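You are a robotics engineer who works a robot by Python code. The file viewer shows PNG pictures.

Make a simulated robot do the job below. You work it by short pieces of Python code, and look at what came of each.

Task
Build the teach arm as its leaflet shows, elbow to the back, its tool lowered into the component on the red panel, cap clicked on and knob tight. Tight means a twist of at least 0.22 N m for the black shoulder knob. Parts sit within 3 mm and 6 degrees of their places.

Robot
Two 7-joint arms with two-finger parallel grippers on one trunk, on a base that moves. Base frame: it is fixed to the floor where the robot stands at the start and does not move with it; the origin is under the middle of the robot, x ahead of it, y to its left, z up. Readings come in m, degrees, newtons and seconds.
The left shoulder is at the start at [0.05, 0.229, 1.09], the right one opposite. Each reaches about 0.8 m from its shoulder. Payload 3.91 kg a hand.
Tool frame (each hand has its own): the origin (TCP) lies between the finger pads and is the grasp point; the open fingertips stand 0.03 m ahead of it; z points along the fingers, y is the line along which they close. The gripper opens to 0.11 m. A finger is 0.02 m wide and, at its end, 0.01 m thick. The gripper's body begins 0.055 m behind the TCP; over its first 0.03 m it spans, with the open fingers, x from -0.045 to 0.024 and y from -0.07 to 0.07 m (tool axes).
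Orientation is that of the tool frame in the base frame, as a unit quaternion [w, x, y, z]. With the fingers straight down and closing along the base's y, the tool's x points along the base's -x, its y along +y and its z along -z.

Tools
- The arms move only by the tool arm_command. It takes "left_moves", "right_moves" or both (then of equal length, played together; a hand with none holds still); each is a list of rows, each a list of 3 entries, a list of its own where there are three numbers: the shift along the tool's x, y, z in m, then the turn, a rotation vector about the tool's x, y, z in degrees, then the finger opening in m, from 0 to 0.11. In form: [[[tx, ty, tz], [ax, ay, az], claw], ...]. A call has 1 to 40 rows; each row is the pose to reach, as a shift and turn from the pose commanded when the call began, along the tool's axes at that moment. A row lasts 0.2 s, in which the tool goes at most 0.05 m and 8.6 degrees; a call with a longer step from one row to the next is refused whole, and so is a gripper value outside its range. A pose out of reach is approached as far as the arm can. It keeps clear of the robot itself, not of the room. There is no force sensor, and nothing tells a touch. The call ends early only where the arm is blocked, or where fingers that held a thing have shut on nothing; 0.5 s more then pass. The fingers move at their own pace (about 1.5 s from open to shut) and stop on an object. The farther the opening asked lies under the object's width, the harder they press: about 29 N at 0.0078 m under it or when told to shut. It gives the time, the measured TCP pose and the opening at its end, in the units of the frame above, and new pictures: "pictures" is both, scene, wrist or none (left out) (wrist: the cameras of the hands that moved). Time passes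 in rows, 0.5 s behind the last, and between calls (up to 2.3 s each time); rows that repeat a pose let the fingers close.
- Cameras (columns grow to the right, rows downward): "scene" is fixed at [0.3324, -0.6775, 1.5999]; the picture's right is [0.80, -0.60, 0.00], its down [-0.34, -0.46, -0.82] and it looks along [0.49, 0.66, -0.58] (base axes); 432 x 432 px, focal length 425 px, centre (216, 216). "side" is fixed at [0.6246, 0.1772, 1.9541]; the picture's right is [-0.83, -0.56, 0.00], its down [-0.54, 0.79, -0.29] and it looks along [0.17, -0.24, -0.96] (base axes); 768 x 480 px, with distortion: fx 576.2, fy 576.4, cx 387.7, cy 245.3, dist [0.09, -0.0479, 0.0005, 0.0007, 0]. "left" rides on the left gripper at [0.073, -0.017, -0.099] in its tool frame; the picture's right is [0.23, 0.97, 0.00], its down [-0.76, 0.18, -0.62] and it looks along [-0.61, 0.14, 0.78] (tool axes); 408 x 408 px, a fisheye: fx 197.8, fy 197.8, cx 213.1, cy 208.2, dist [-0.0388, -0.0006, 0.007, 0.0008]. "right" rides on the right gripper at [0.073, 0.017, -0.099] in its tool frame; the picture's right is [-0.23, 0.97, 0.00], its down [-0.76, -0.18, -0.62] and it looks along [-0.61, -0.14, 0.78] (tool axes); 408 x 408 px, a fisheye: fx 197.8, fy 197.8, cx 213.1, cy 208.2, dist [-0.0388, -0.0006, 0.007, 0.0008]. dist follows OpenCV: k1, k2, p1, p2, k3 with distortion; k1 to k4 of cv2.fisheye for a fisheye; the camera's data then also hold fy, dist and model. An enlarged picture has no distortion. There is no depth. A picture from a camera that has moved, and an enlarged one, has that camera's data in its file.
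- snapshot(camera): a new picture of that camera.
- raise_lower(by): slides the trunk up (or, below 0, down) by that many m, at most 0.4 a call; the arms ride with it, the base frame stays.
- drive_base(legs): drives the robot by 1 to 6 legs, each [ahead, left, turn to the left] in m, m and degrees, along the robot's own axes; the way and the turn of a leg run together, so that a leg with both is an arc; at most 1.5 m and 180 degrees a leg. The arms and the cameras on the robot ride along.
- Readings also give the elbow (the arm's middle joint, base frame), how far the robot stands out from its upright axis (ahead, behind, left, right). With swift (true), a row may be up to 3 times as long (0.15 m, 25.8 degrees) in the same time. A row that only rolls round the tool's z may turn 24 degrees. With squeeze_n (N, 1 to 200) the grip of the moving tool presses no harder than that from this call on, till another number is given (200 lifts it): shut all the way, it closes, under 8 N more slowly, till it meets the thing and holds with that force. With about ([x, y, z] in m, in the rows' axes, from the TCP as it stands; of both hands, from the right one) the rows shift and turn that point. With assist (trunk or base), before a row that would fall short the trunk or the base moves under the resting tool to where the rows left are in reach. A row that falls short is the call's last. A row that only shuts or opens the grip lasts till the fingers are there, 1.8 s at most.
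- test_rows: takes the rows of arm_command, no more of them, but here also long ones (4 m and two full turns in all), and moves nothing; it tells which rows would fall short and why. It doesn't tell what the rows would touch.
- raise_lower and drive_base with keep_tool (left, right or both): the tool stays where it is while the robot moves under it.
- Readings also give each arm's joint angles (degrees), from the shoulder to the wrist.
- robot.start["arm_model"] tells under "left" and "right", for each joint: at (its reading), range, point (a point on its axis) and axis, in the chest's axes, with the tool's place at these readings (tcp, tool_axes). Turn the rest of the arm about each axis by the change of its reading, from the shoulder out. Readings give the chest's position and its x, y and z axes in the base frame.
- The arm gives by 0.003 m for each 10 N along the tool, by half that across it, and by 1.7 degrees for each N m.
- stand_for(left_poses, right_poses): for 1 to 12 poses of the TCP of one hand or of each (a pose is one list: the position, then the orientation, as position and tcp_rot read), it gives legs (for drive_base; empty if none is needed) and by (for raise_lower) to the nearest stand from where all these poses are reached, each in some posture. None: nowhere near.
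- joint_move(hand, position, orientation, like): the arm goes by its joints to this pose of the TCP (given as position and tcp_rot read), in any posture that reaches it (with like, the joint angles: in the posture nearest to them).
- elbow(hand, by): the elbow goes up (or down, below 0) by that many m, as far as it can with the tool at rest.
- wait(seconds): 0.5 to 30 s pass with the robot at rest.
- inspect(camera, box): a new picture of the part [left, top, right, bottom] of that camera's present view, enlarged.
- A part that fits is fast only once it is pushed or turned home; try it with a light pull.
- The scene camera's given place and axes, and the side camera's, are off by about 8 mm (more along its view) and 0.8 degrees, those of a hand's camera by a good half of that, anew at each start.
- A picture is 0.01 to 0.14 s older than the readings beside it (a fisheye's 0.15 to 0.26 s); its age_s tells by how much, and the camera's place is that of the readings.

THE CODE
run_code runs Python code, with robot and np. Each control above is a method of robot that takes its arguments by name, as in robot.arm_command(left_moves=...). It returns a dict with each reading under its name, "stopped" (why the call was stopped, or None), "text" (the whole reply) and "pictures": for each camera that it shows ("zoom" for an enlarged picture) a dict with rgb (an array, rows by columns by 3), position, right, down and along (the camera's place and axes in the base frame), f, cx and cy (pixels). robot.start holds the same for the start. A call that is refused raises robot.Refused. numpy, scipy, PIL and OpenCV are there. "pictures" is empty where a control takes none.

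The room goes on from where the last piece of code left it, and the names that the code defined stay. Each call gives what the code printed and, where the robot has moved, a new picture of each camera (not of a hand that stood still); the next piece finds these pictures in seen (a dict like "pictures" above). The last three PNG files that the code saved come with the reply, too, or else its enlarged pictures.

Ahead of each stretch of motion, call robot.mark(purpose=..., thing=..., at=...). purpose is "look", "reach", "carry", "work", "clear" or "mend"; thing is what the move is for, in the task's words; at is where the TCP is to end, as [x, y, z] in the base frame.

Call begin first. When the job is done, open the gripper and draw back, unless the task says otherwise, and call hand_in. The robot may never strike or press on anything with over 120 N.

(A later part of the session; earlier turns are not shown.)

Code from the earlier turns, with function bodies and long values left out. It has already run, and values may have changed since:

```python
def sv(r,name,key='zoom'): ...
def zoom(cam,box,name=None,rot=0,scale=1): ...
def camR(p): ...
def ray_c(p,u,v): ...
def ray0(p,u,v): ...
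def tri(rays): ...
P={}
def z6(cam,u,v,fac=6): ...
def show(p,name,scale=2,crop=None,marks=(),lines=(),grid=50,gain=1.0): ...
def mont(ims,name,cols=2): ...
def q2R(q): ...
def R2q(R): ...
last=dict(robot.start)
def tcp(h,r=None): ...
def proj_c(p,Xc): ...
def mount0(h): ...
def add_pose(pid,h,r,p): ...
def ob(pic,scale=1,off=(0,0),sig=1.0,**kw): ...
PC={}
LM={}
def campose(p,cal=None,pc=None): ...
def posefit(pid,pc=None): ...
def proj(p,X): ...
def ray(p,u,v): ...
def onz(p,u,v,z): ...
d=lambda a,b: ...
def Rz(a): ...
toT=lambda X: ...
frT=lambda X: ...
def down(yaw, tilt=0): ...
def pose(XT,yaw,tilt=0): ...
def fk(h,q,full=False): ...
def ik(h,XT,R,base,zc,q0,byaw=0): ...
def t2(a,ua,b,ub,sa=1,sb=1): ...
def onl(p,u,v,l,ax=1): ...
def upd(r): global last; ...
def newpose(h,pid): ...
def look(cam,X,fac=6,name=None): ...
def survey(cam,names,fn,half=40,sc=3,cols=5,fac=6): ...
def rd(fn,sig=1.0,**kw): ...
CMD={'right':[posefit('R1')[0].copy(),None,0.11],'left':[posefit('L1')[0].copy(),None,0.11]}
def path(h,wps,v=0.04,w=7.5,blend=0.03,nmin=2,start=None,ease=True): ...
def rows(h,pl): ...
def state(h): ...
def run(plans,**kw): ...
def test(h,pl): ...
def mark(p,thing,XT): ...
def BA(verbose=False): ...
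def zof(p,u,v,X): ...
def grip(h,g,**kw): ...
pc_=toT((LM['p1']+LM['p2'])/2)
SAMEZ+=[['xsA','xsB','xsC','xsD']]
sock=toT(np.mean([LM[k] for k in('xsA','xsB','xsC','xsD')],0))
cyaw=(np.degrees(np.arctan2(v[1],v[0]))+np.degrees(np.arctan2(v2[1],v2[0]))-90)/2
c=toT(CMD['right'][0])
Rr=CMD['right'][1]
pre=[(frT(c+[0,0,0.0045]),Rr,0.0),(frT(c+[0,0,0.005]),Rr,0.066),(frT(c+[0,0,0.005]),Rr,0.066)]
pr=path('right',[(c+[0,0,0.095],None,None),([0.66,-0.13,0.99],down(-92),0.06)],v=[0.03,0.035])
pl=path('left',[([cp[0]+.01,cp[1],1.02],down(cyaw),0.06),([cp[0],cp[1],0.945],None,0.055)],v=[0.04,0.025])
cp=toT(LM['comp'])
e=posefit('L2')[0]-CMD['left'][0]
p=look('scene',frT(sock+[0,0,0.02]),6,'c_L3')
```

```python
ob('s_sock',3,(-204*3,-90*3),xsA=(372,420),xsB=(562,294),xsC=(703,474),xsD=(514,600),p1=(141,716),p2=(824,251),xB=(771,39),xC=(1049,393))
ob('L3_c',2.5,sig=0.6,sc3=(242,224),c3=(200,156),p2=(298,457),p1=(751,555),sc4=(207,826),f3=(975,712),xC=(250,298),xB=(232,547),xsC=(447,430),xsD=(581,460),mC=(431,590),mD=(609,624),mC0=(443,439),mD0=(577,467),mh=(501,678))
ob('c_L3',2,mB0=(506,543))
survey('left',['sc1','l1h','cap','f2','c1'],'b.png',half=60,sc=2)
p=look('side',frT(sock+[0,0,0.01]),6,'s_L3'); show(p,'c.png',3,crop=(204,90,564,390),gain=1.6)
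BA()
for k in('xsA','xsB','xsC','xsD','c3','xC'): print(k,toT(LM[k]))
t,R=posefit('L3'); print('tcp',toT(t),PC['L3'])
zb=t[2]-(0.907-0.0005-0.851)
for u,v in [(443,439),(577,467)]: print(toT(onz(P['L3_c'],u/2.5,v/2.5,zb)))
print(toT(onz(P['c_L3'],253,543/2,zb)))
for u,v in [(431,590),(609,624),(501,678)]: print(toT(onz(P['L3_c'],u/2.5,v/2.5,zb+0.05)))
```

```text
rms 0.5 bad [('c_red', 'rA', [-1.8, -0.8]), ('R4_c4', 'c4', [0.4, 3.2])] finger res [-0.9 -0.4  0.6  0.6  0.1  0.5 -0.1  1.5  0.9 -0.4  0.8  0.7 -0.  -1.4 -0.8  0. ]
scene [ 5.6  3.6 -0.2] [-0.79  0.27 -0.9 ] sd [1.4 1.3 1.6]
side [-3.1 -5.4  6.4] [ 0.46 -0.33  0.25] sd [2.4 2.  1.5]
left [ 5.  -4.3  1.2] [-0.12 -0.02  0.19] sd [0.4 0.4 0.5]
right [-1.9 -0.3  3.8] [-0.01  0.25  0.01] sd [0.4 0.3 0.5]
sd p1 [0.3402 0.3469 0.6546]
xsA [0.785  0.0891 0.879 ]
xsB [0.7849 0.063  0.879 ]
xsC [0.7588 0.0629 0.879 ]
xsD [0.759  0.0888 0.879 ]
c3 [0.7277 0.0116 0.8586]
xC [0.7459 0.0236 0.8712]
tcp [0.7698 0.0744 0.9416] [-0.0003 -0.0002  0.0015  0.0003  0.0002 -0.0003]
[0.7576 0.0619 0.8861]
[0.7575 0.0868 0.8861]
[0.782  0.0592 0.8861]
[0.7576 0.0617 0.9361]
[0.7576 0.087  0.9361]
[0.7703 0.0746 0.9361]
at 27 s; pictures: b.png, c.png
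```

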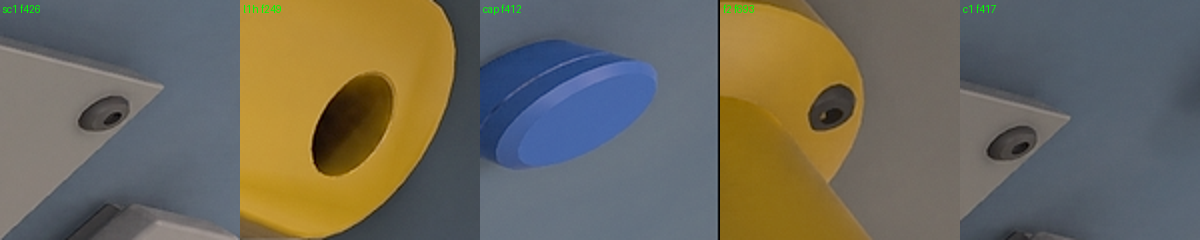

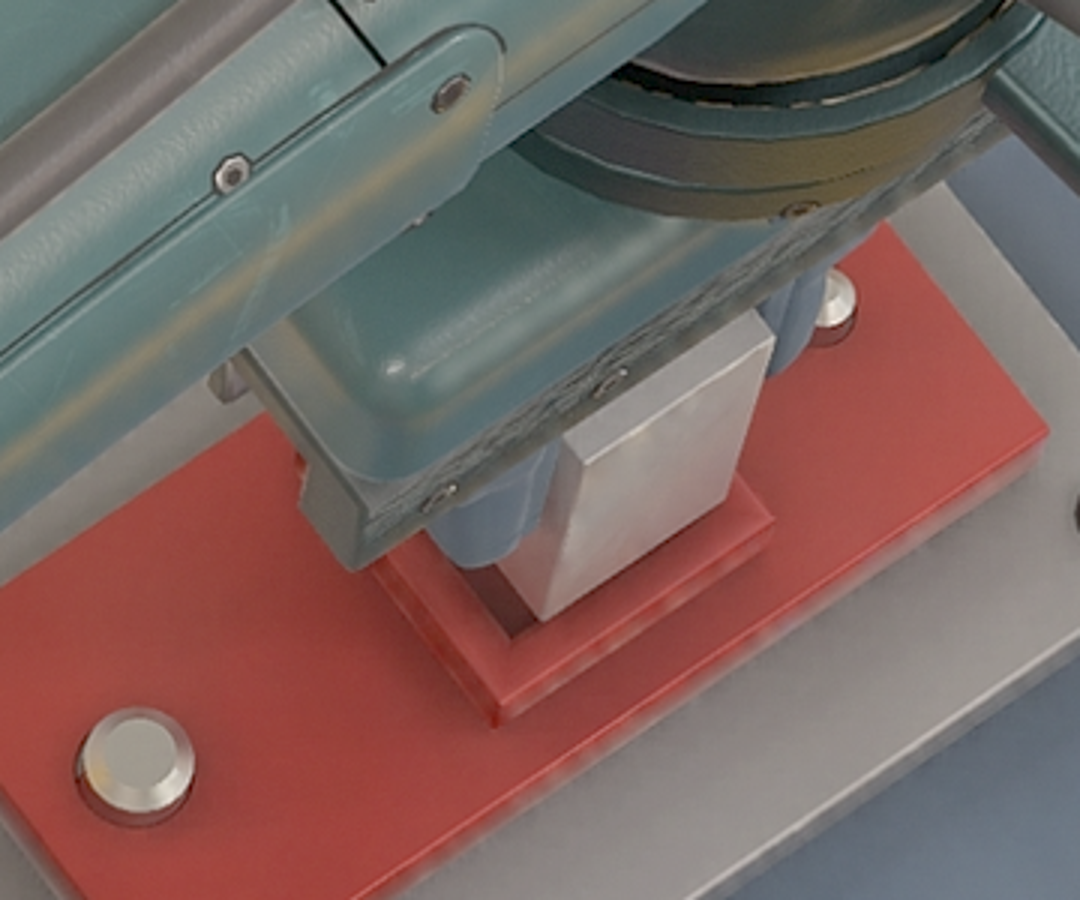

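```python
rd('b.png',sig=1.2,sc1=(113,118),l1h=(352,124),f2=(828,114),c1=(1068,117))
ob('s_L3',3,(-204*3,-90*3),mC=(774,339),mD=(583,461),mC0=(727,498),mD0=(543,621))
BA()
for k in('xsA','xsB','xsC','xsD','mC','mD','mC0','mD0'): print(k,toT(LM[k]))
print(toT(onz(P['c_L3'],253,543/2,LM['mC0'][2])),toT(posefit('L3')[0]))
```

```text
rms 0.51 bad [('s_sock', 'p2', [-0.2, 2.1]), ('c_red', 'rA', [-1.8, -0.8]), ('R4_c4', 'c4', [0.4, 3.0])] finger res [-0.9 -0.4  0.6  0.5  0.1  0.4 -0.2  1.4  0.8 -0.5  0.8  0.7 -0.  -1.3 -0.8  0.1]
scene [ 5.4  3.8 -0.1] [-0.8   0.28 -0.9 ] sd [1.4 1.3 1.6]
side [-3.1 -5.7  6.6] [ 0.45 -0.34  0.25] sd [2.3 2.  1.5]
left [ 5.  -4.2  1.2] [-0.12 -0.05  0.17] sd [0.4 0.4 0.5]
right [-1.9 -0.3  3.8] [-0.01  0.24  0.01] sd [0.4 0.3 0.5]
sd p1 [0.3398 0.3446 0.6505]
xsA [0.7851 0.089  0.879 ]
xsB [0.7849 0.063  0.879 ]
xsC [0.7588 0.0629 0.879 ]
xsD [0.759  0.0888 0.879 ]
mC [0.7575 0.0619 0.9359]
mD [0.7575 0.087  0.9363]
mC0 [0.7571 0.062  0.8867]
mD0 [0.7573 0.0869 0.8861]
[0.7818 0.0588 0.8867] [0.7698 0.0744 0.9416]
at 27 s; pictures: none, as the robot has not moved
```

```python
c=toT(CMD['left'][0])+[0.002,0.0015,0]
mark('carry','component',c+[0,0,-0.017])
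run({'left':path('left',[(c+[0,0,-0.003],None,None),(c+[0,0,-0.017],None,None)],v=[0.002,0.004],blend=0.001)})
newpose('left','L4')
p=look('left',frT(sock+[0,0,0.01]),2.3,'L4_c'); show(p,'a.png',2.5,gain=1.3)
p=look('side',frT(sock+[0,0,0.01]),6,'s_L4'); show(p,'c.png',3,crop=(204,90,564,390),gain=1.6)
```

```text
left t 28.0 cmd [0.7739 0.0773 0.924 ] read-cmd mm [ 0.2 -0.5  4. ] rot [ 0.02 -0.11 -0.07] grip 0.0251 q [74.2, -4.2, -92.1, 80.7, 74.6, -86.7, 84.7] elbow [0.73 0.37 1.14] chest z 1.2236
at 28 s; pictures: scene, left, side, a.png, c.png
```

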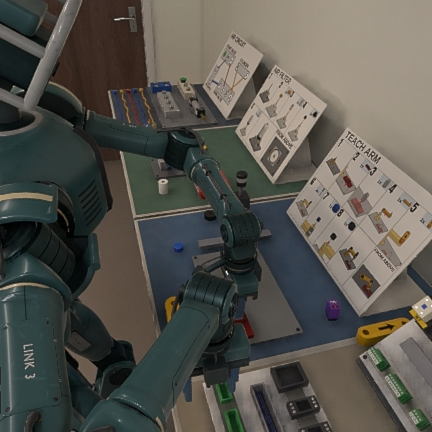

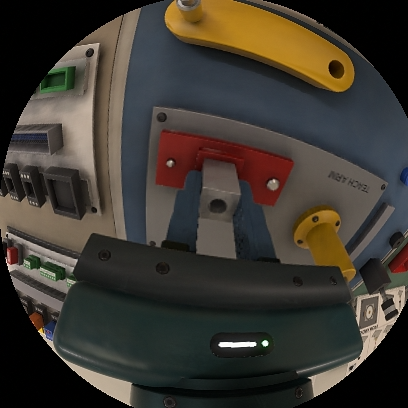

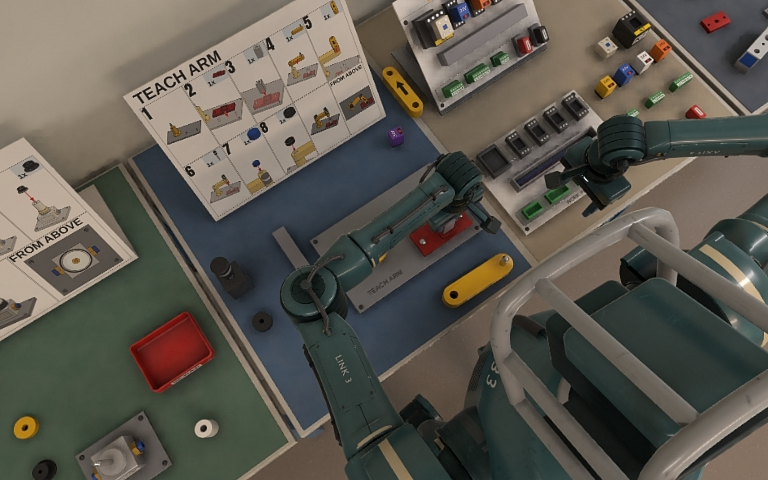

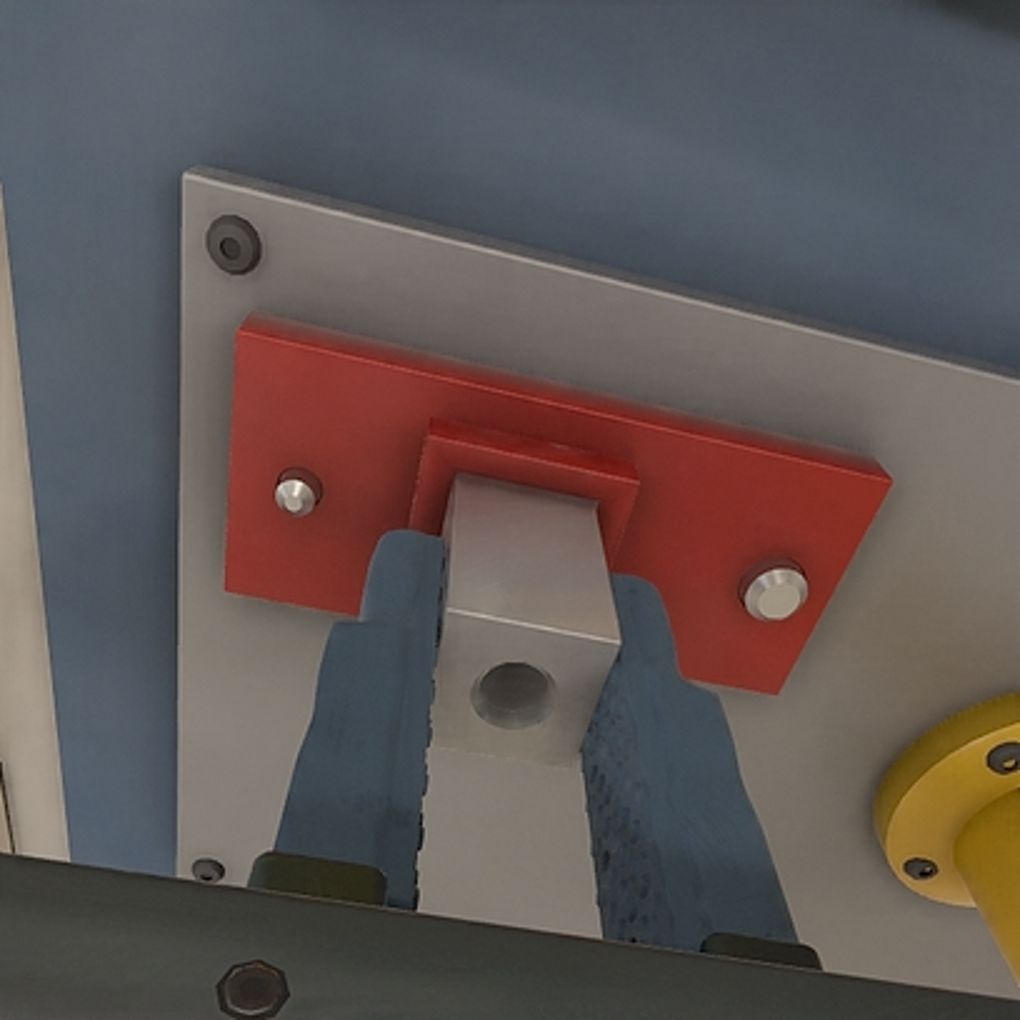

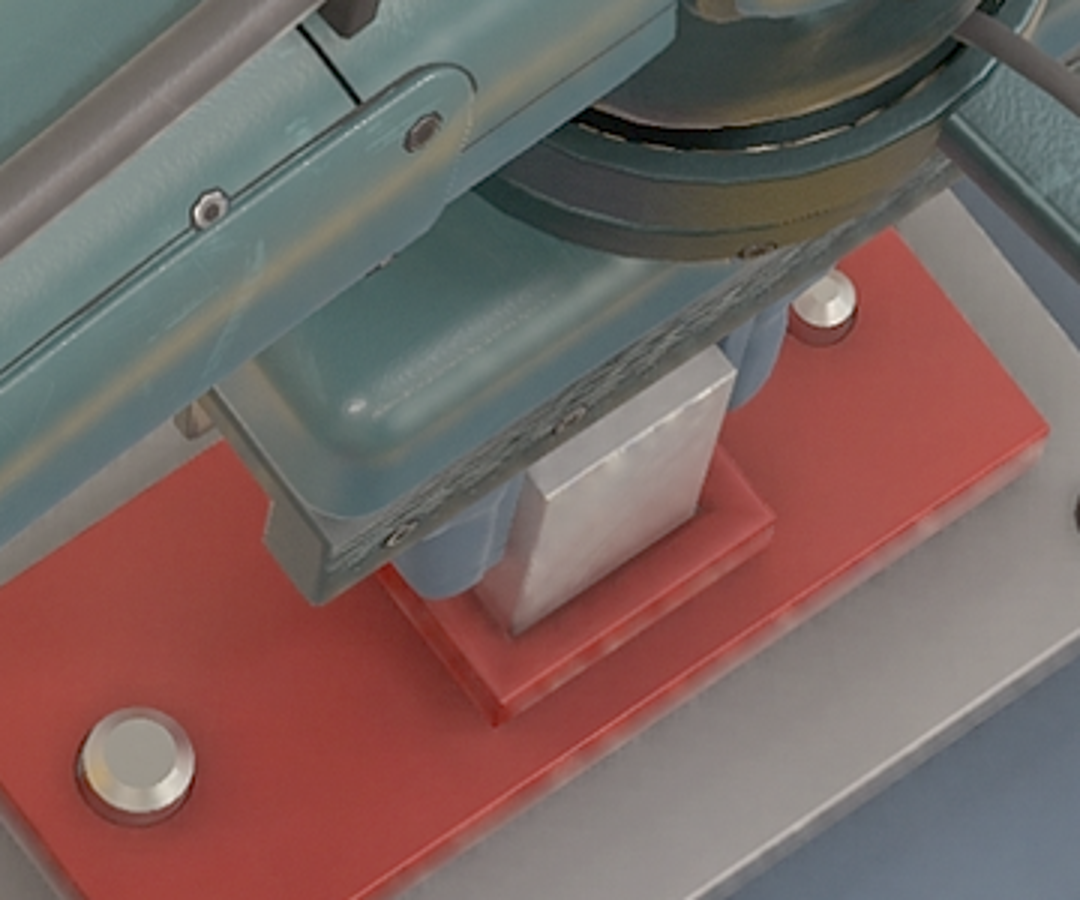

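```python
c=toT(CMD['left'][0]); Rl=CMD['left'][1]; tl=toT(LM['tool'])
mark('clear','component',[tl[0],tl[1],1.05])
run({'left':[(frT(c+[0,0,0.003]),Rl,0.0),(frT(c+[0,0,0.004]),Rl,0.045),(frT(c+[0,0,0.004]),Rl,0.045)]})
assert last['left_gripper_width']>0.035
pl=path('left',[(c+[0,0,0.075],None,None),([0.77,0.22,1.075],None,None),([tl[0],tl[1],1.06],None,0.055)],v=[0.03,0.04,0.04])
h1,e1=toT(LM['l1h']),toT(LM['l1p']); u1=(e1-h1)[:2]; L1=np.linalg.norm(u1); u1/=L1; y1=np.degrees(np.arctan2(u1[1],u1[0])); g1=h1[:2]+0.042*u1; print(h1,e1,L1,y1,g1)
pr=path('right',[([g1[0],g1[1],0.985],down(y1),0.056),([g1[0],g1[1],0.93],None,None)],v=[0.04,0.025],blend=0.025)
pr=[tuple(CMD['right'])]*6+pr
mark('reach','upper link',[g1[0],g1[1],0.886])
run({'left':pl,'right':pr})
newpose('right','R7'); newpose('left','L5')
p=look('right',frT([g1[0],g1[1],0.88]),2,'R7_l1'); show(p,'a.png',2.5,marks=proj(p,[LM[k] for k in('l1h','l1p')]))
survey('right',['sc1','c1','p1','f2','f3','stud','cap'],'b.png',half=60,sc=2,cols=4)
p=look('side',frT(sock+[0,0,0.04]),6,'s_comp'); show(p,'c.png',3,crop=(204,90,564,390),gain=1.3)
```

```text
left t 28.8 cmd [0.7739 0.0773 0.928 ] read-cmd mm [-0.9 -1.  -0.6] rot [ 0.13 -0.09 -0.4 ] grip 0.045 q [74.2, -4.2, -92.1, 80.8, 74.4, -86.7, 84.8] elbow [0.72 0.37 1.14] chest z 1.2233
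[0.6502 0.145  0.8792] [0.6461 0.0305 0.9166] 0.11452128540900759 -92.07906666805279 [0.6487 0.103 ]
left t 32.4 cmd [0.9126 0.4717 1.06  ] read-cmd mm [ 0.7  0.7 -0.6] rot [-0.11 -0.02  0.07] grip 0.0543 q [83.4, 46.0, -75.8, 82.3, 84.1, -98.5, 34.7] elbow [0.66 0.62 1.2 ] chest z 1.2272
right t 32.4 cmd [0.6487 0.103  0.93  ] read-cmd mm [-0.9  0.3 -0.5] rot [0.   0.   0.04] grip 0.0574 q [91.9, 27.1, -117.1, 132.8, -107.3, 69.9, 21.3] elbow [ 0.72 -0.17  1.23] chest z 1.2272
at 32 s; pictures: scene, right, left, side, a.png, b.png, c.png
```

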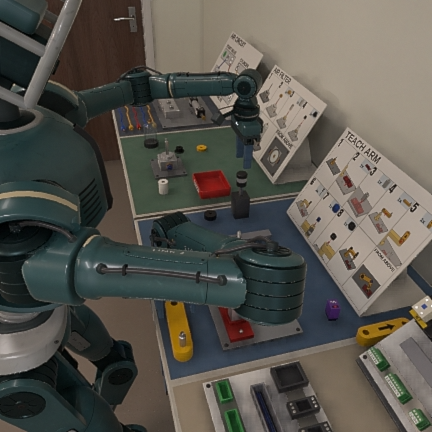

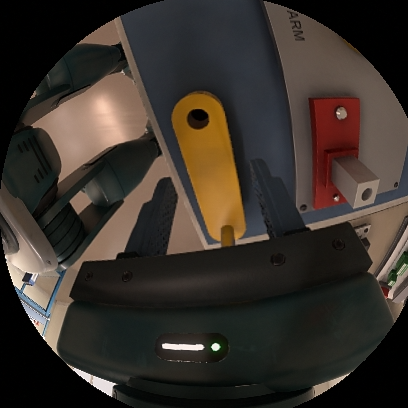

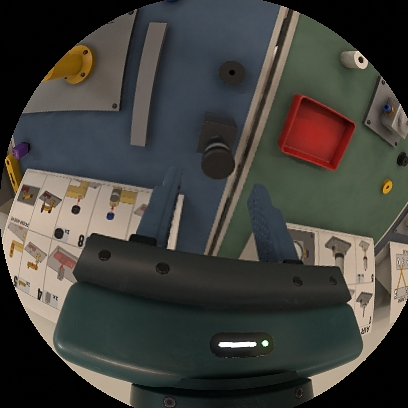

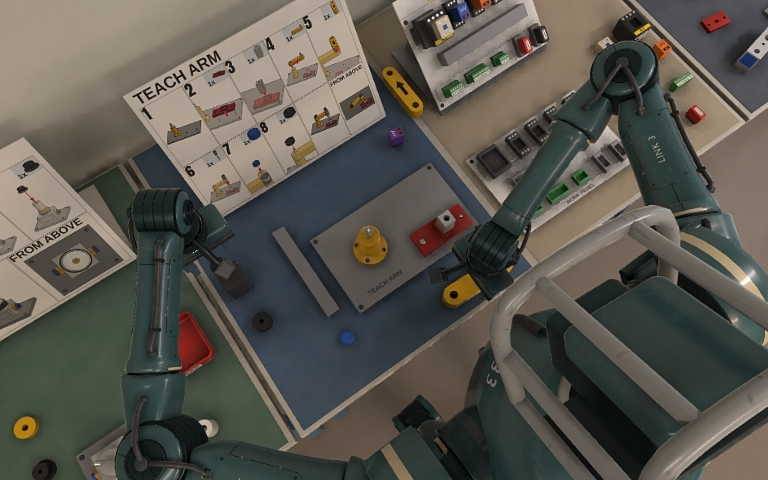

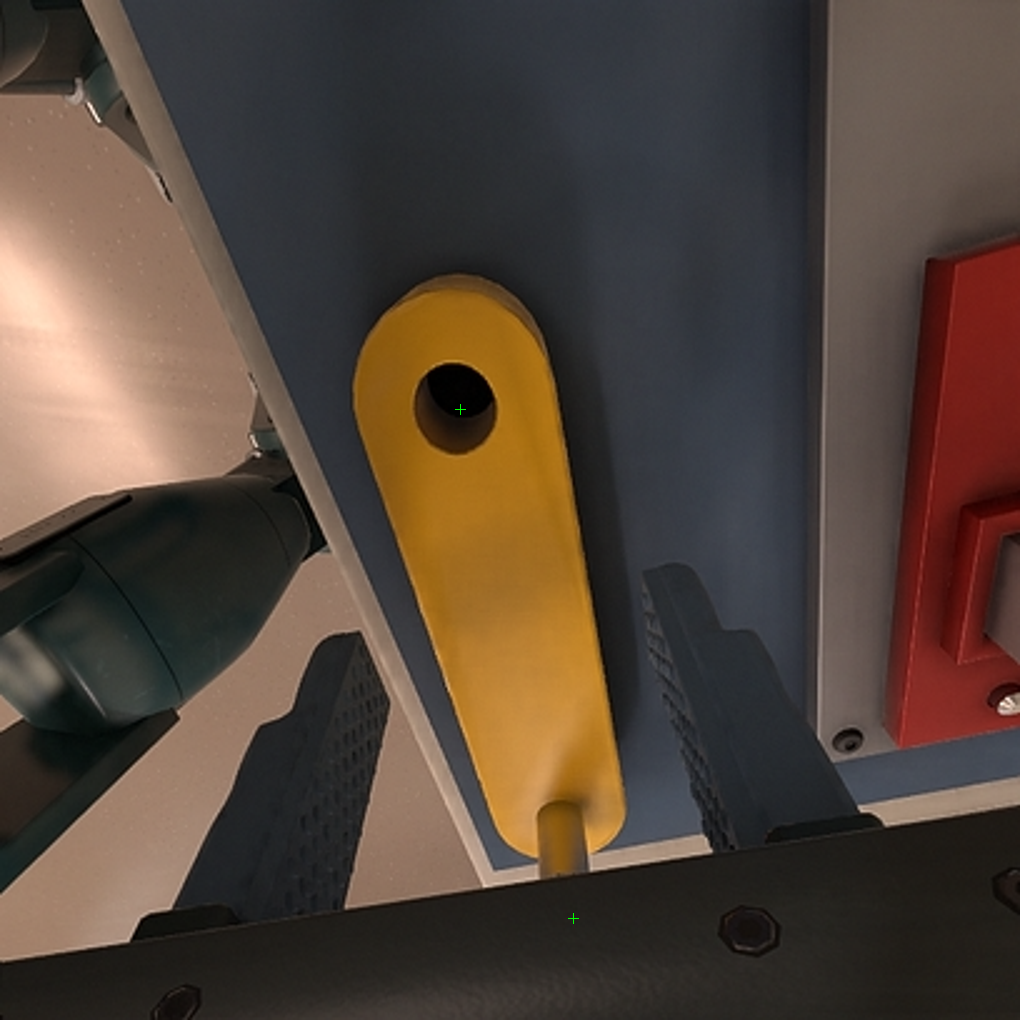

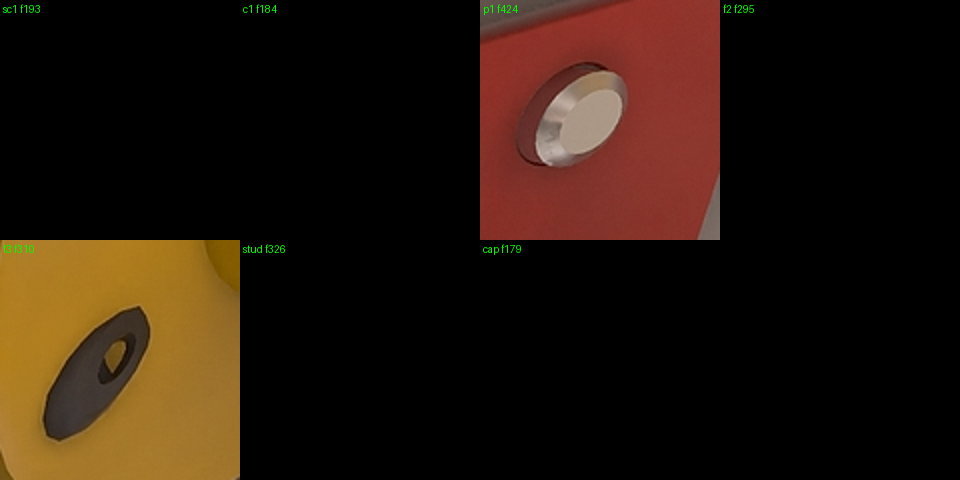

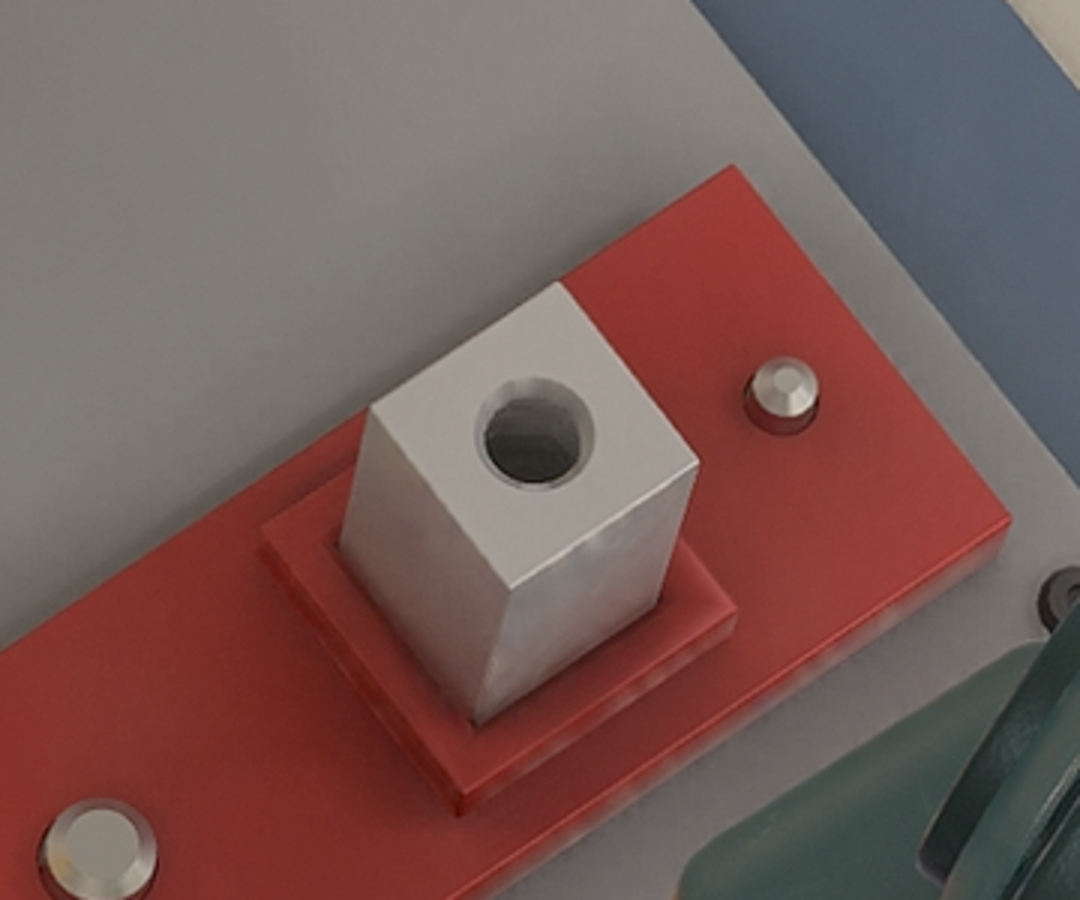

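```python
ob('R7_l1',2.5,sig=0.6,l1h=(455.5,409),sc3=(850,743),p2=(1011,705),xC=(900,749)); rd('b.png',sig=1.5,p1=(591,121),f3=(117,359))
ob('s_comp',3,(-204*3,-90*3),nA=(371,406),nB=(560,282),nC=(698,461),nD=(511,587),bore=(535,433))
p=look('right',frT([0.772,0.076,0.921]),6,'R7_comp'); show(p,'a.png',2,gain=1.3)
survey('left',['sc1','sc2','c2','knob','f2','hA','pdot'],'b.png',half=60,sc=2,cols=4)
def circ(XT,r,z=None,n=60):
    a=np.linspace(0,2*np.pi,n,endpoint=False); z=XT[2] if z is None else z
    return frT(np.c_[XT[0]+r*np.cos(a),XT[1]+r*np.sin(a),np.full(n,z)])
st=toT(LM['stud']); print(st)
p=P['c_col']; i1=show(p,None,6,crop=(195,30,315,180),gain=1.2)
p=P['c_l1']; i2=show(p,None,6,crop=(140,220,260,370),gain=1.2); mont([i1,i2],'c.png')
```

```text
[0.8217 0.221  0.9916]
at 32 s; pictures: a.png, b.png, c.png
```

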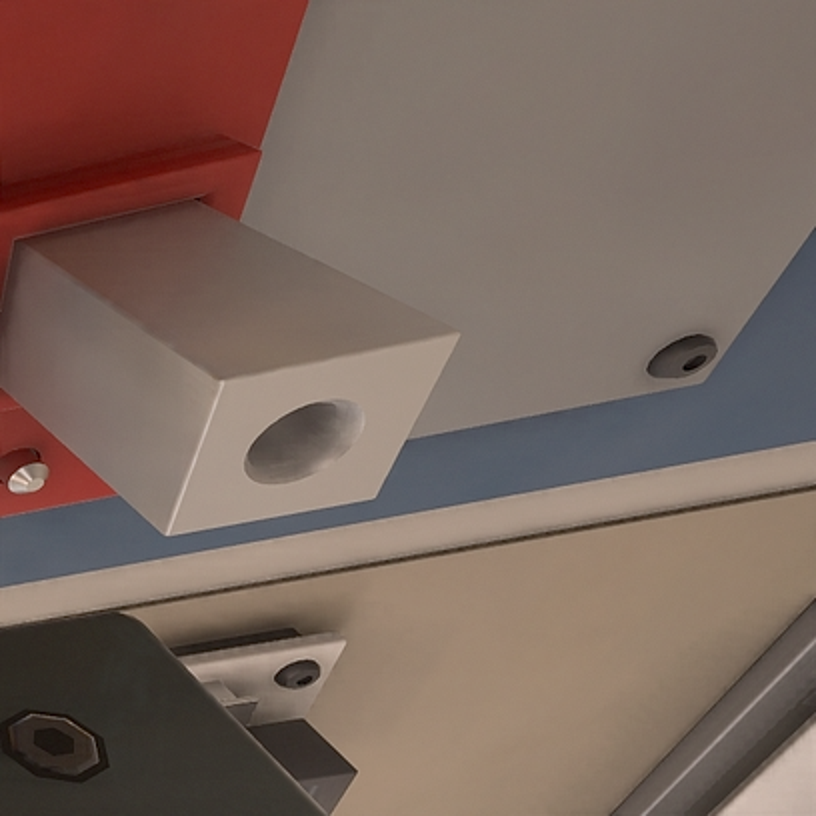

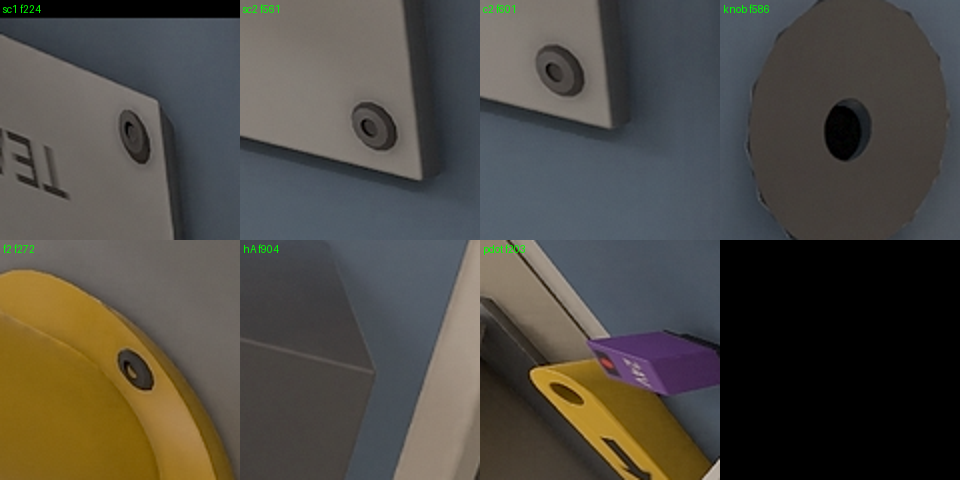

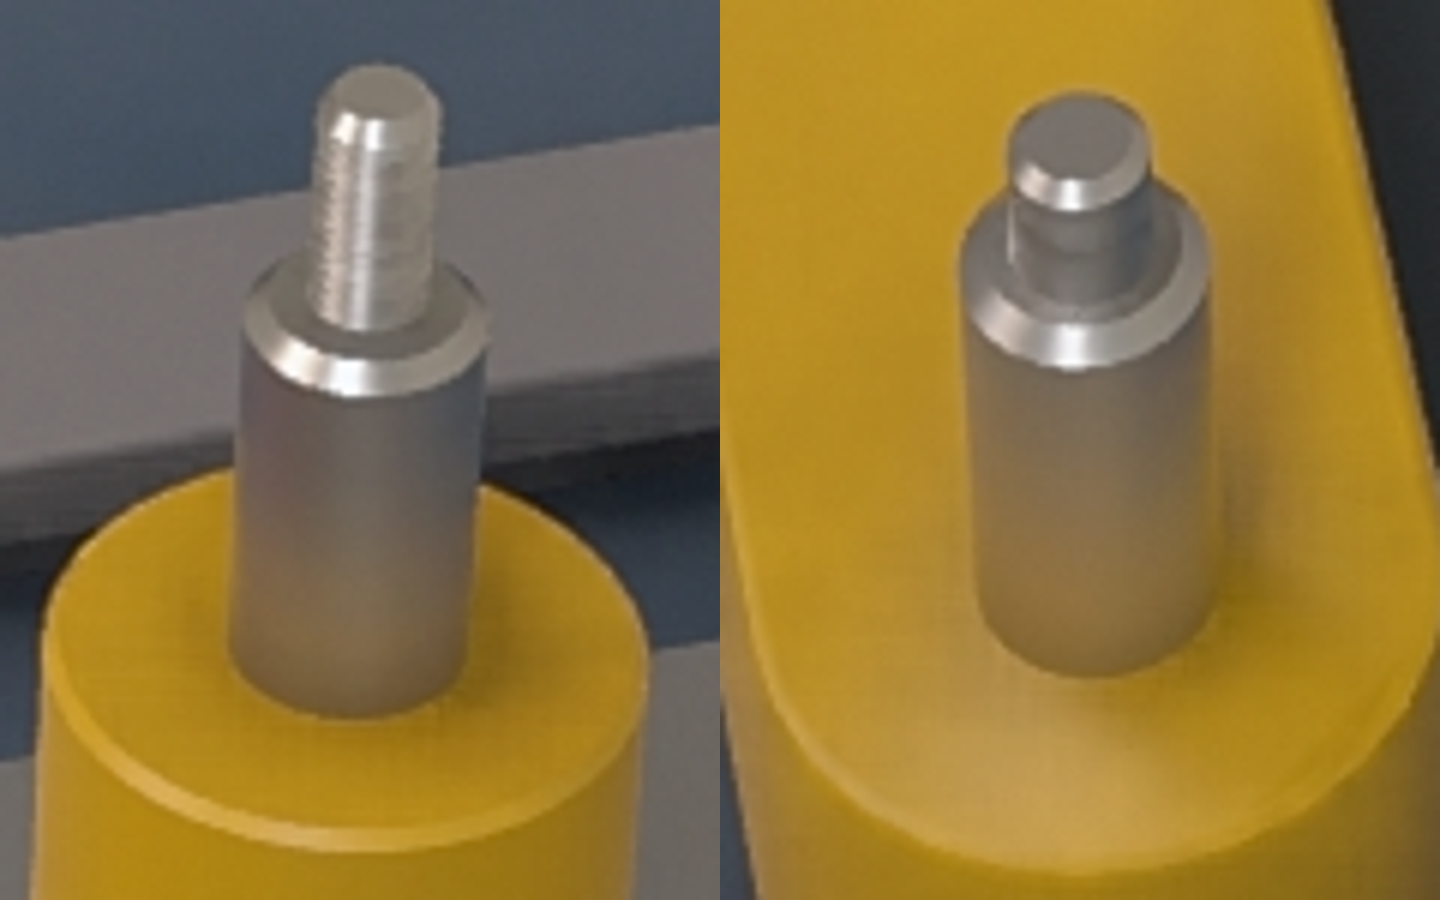

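```python
ob('R7_comp',2,nD=(219,381),nA=(460,334),nB=(377,498),nC=(168,535),sc4=(695,361))
rd('b.png',sig=1.2,sc1=(131,134),sc2=(370,128),c2=(611,128),knob=(848,129.5),f2=(132,370),hA=(375,372),pdot=(607,363),l2a=(567,392))
SAMEZ+=[['nA','nB','nC','nD']]
BA()
bore=toT(np.mean([LM[k] for k in('nA','nB','nC','nD')],0)); st=toT(LM['stud']); print('bore',bore,'stud',st,PC['L5'],PC['R7'])
print('col: pin top',zof(P['c_col'],195+368/6,30+298/6,LM['stud']),'col top',zof(P['c_col'],195+347/6,30+640/6,LM['stud']))
print('l1: pin top',zof(P['c_l1'],140+(1085-720)/6,220+240/6,LM['l1p']),'base',zof(P['c_l1'],140+(1097-720)/6,220+582/6,LM['l1p']),LM['l1p'][2],LM['l1h'][2])
h1,e1=toT(LM['l1h']),toT(LM['l1p']); u1=(e1-h1)[:2]; L1=np.linalg.norm(u1); u1/=L1; y1=np.degrees(np.arctan2(u1[1],u1[0])); g1=h1[:2]+0.042*u1
L2=np.linalg.norm(LM['l2a']-LM['l2b']); print(L1,L2,y1,toT(LM['l2a']),toT(LM['l2b']))
D=np.linalg.norm((bore-st)[:2]); a1=np.arctan2(*(bore-st)[1::-1])+np.arccos((L1**2+D**2-L2**2)/(2*L1*D)); d1=np.array([np.cos(a1),np.sin(a1)]); el=st[:2]+L1*d1; print(np.degrees(a1),el)
print('pose-cmd',toT(posefit('R7')[0]-CMD['right'][0])*1000)
t1=st[:2]+0.042*d1
test('right',path('right',[([*g1,0.886],None,None),([*g1,1.0],None,None),([*t1,1.04],down(np.degrees(a1)),None),([*t1,0.98],None,None)]))
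```

```text
rms 0.52 bad [('s_sock', 'p2', [-0.1, 2.4]), ('c_red', 'rA', [-1.9, -0.8]), ('c_pins', 'p2', [0.2, 2.1]), ('R4_c4', 'c4', [0.3, 3.3]), ('R7_l1', 'p2', [1.5, 0.1])] finger res [-0.9 -0.5  0.6  0.5 -0.1  0.7 -0.4  1.6  1.2 -0.3  1.1  0.8 -0.2 -1.2 -1.   0.2]
scene [5.  3.  0.5] [-0.79  0.27 -0.91] sd [1.3 1.2 1.5]
side [-3.4 -5.4  7.9] [ 0.44 -0.35  0.25] sd [2.1 1.9 1.4]
left [ 5.  -4.2  0.9] [-0.02 -0.06  0.16] sd [0.4 0.4 0.5]
right [-1.8 -0.1  3.7] [-0.03  0.22 -0.05] sd [0.3 0.3 0.4]
sd p1 [0.3229 0.3297 0.6126]
bore [0.7725 0.0756 0.9214] stud [0.8218 0.2212 0.9915] [-0.0009 -0.001   0.0003 -0.0004  0.0007 -0.0001] [ 0.0007 -0.0005 -0.0001  0.      0.0005  0.0005]
col: pin top 0.9749444728719783 col top 0.9458525720065072
l1: pin top 0.90783690548282 base 0.8777675467766795 0.916568246395385 0.8790558019178809
0.11468859942833577 0.09505086832892108 -92.07475166232426 [ 1.0267 -0.0362  0.8772] [ 1.1218 -0.0358  0.8772]
-70.62194158063188 [0.8598 0.113 ]
pose-cmd [ 0.3708 -0.1333 -1.116 ]
every row is in reach
at 32 s; pictures: scene, side
```

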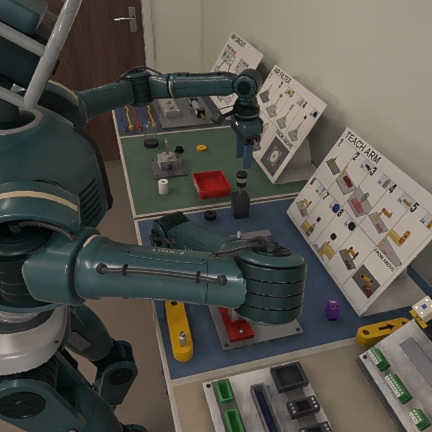

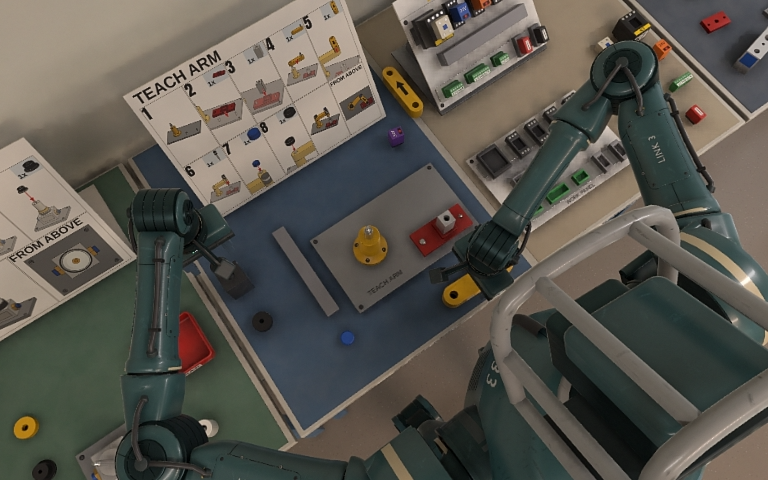

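```python
CMD['right'][0]=CMD['right'][0]+[0,0,-0.0006]
mark('reach','upper link',[*g1,0.886])
run({'right':path('right',[([*g1,0.886],down(y1),0.05)],v=0.015)})
grip('right',0.0)
assert 0.028<last['right_gripper_width']<0.04
mark('carry','upper link',[*t1,0.981])
run({'right':path('right',[([*g1,0.93],None,None),([g1[0]+0.02,g1[1]+0.005,1.01],None,None),([t1[0]-0.05,t1[1]-0.02,1.05],down(np.degrees(a1)),None),([*t1,1.05],None,None),([*t1,1.018],None,None)],v=[0.022,0.035,0.035,0.025,0.01],blend=0.02)})
newpose('right','R8')
p=look('right',frT([*t1,1.0]),2,'R8_l1'); show(p,'a.png',2.5,marks=proj(p,[LM[k] for k in('stud','p1','sc3','sc4','f2','f3')]))
p=look('side',frT([*t1,1.01]),6,'s_R8'); show(p,'b.png',1.5,marks=proj(p,[LM[k] for k in('stud',)]))
p=look('scene',frT([*t1,1.01]),5,'c_R8'); show(p,'c.png',2)
```

```text
right t 33.6 cmd [0.6485 0.1031 0.886 ] read-cmd mm [0.  0.4 0. ] rot [-0.23 -0.12  0.03] grip 0.0504 q [87.2, 25.0, -121.6, 128.9, -114.0, 67.0, 22.4] elbow [ 0.72 -0.16  1.2 ] chest z 1.2264
right t 34.4 cmd [0.6485 0.1031 0.886 ] read-cmd mm [0.5 0.2 0.1] rot [-0.07 -0.09  0.03] grip 0.0397 q [87.2, 25.0, -121.6, 128.8, -114.0, 67.0, 22.3] elbow [ 0.72 -0.16  1.2 ] chest z 1.2264
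right t 37.9 cmd [0.8357 0.1816 1.018 ] read-cmd mm [ 0.6 -0.6  0.2] rot [-0.21  0.1  -0.04] grip 0.0397 q [97.8, 13.9, -103.2, 89.7, -82.2, 79.0, -34.3] elbow [ 0.74 -0.1   1.26] chest z 1.226
at 38 s; pictures: scene, right, side, a.png, b.png, c.png
```

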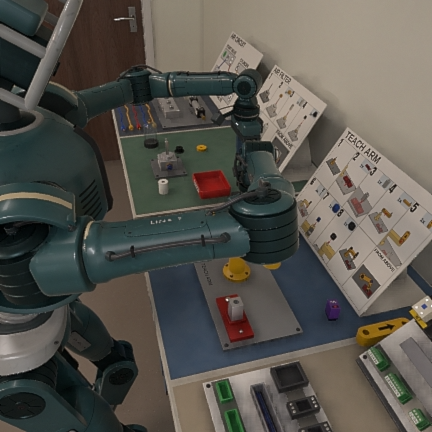

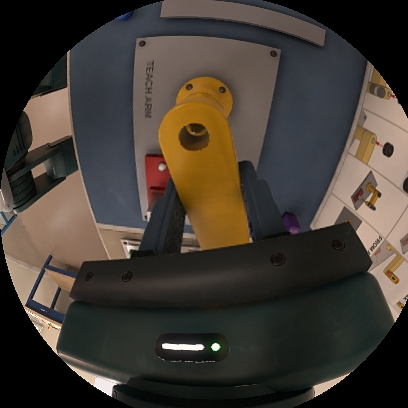

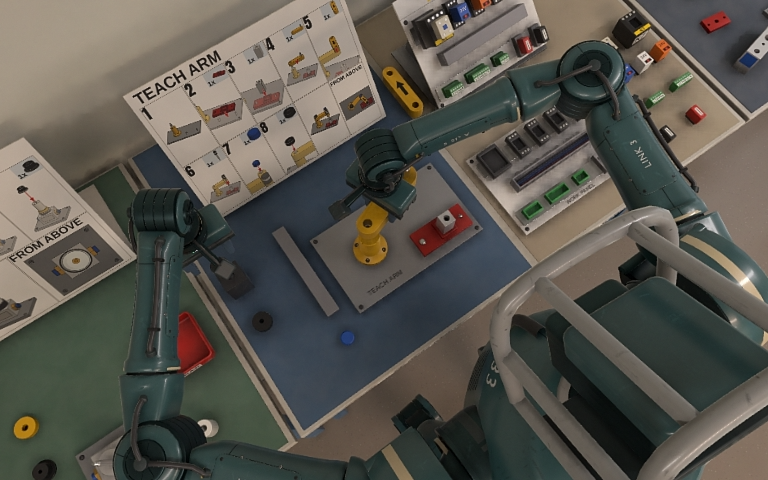

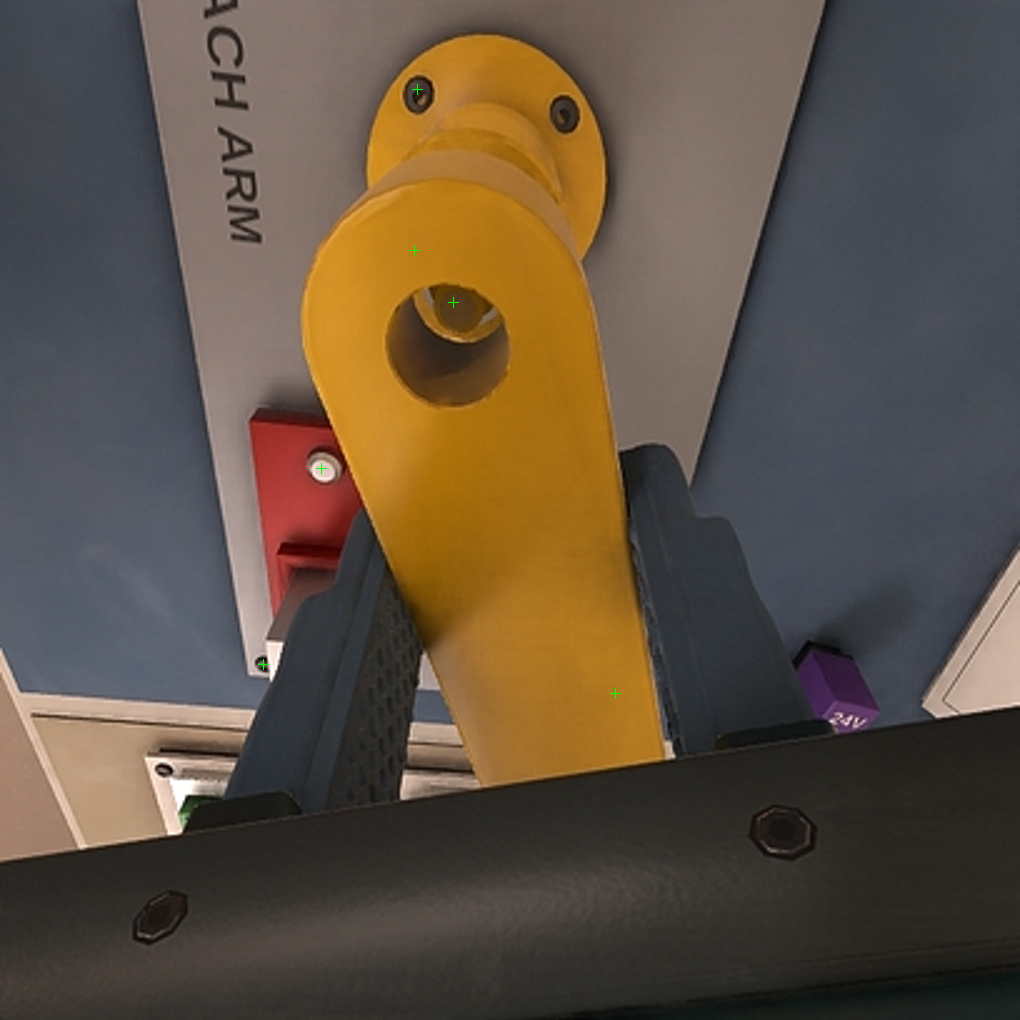

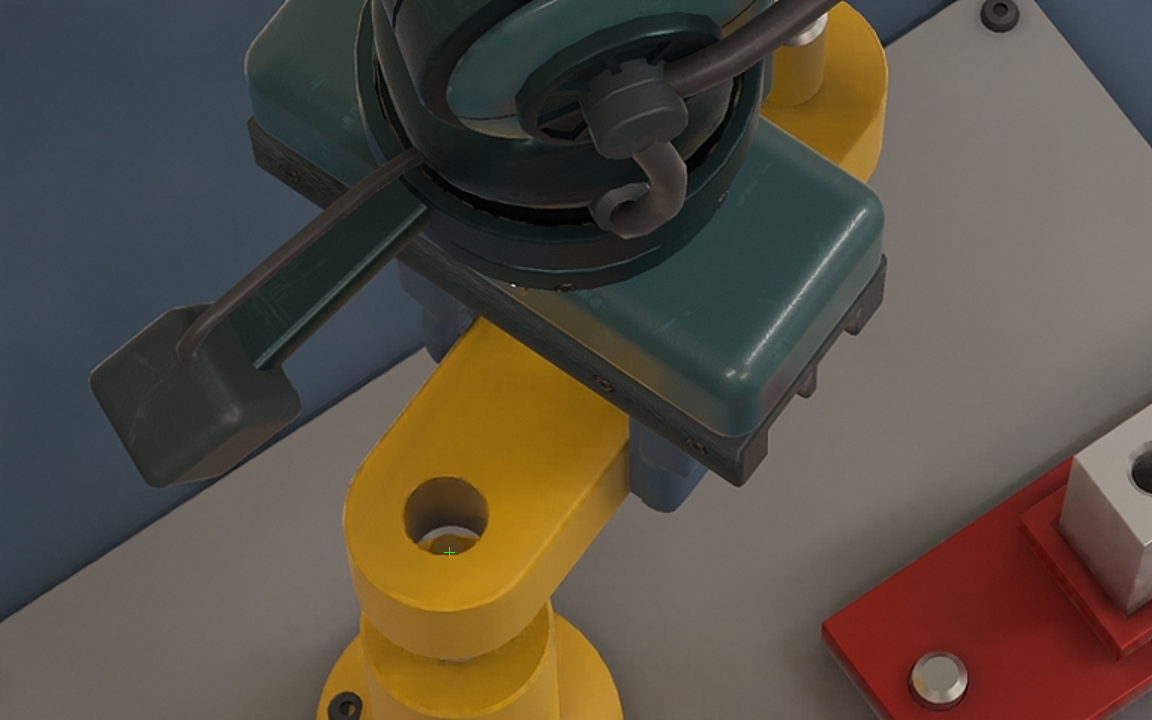

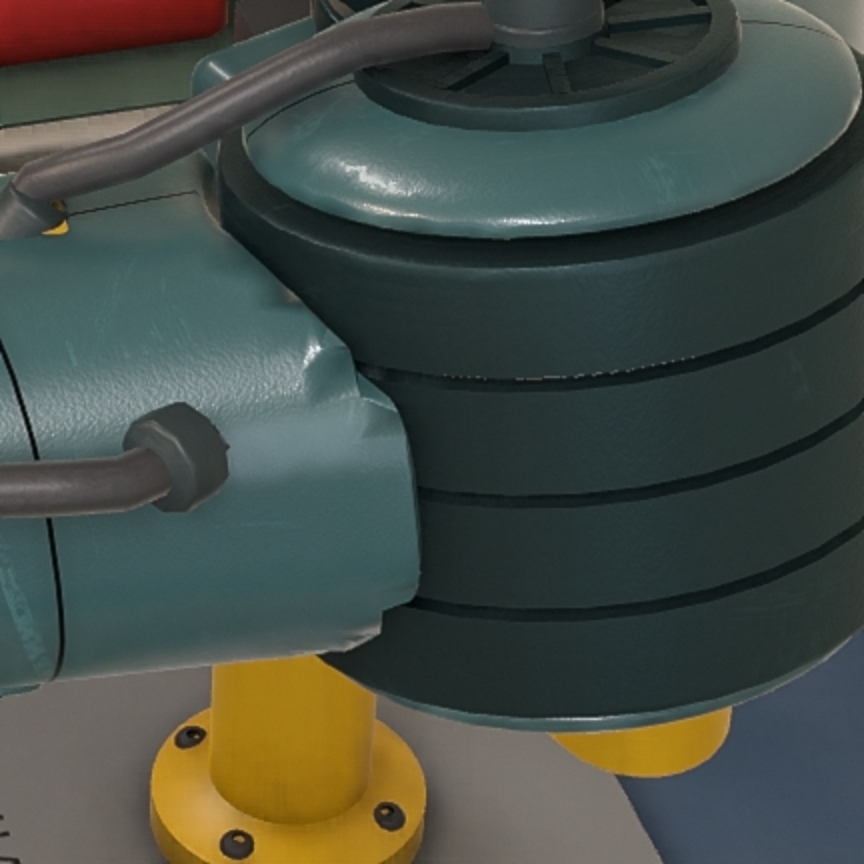

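```python
survey('right',['sc1','sc2','f2','p1'],'b.png',half=60,sc=2,cols=4)
p=look('right',frT([st[0],st[1],1.005]),6,'R8_h'); show(p,'a.png',2.5,gain=1.6)
```

```text
at 38 s; pictures: b.png, a.png
```

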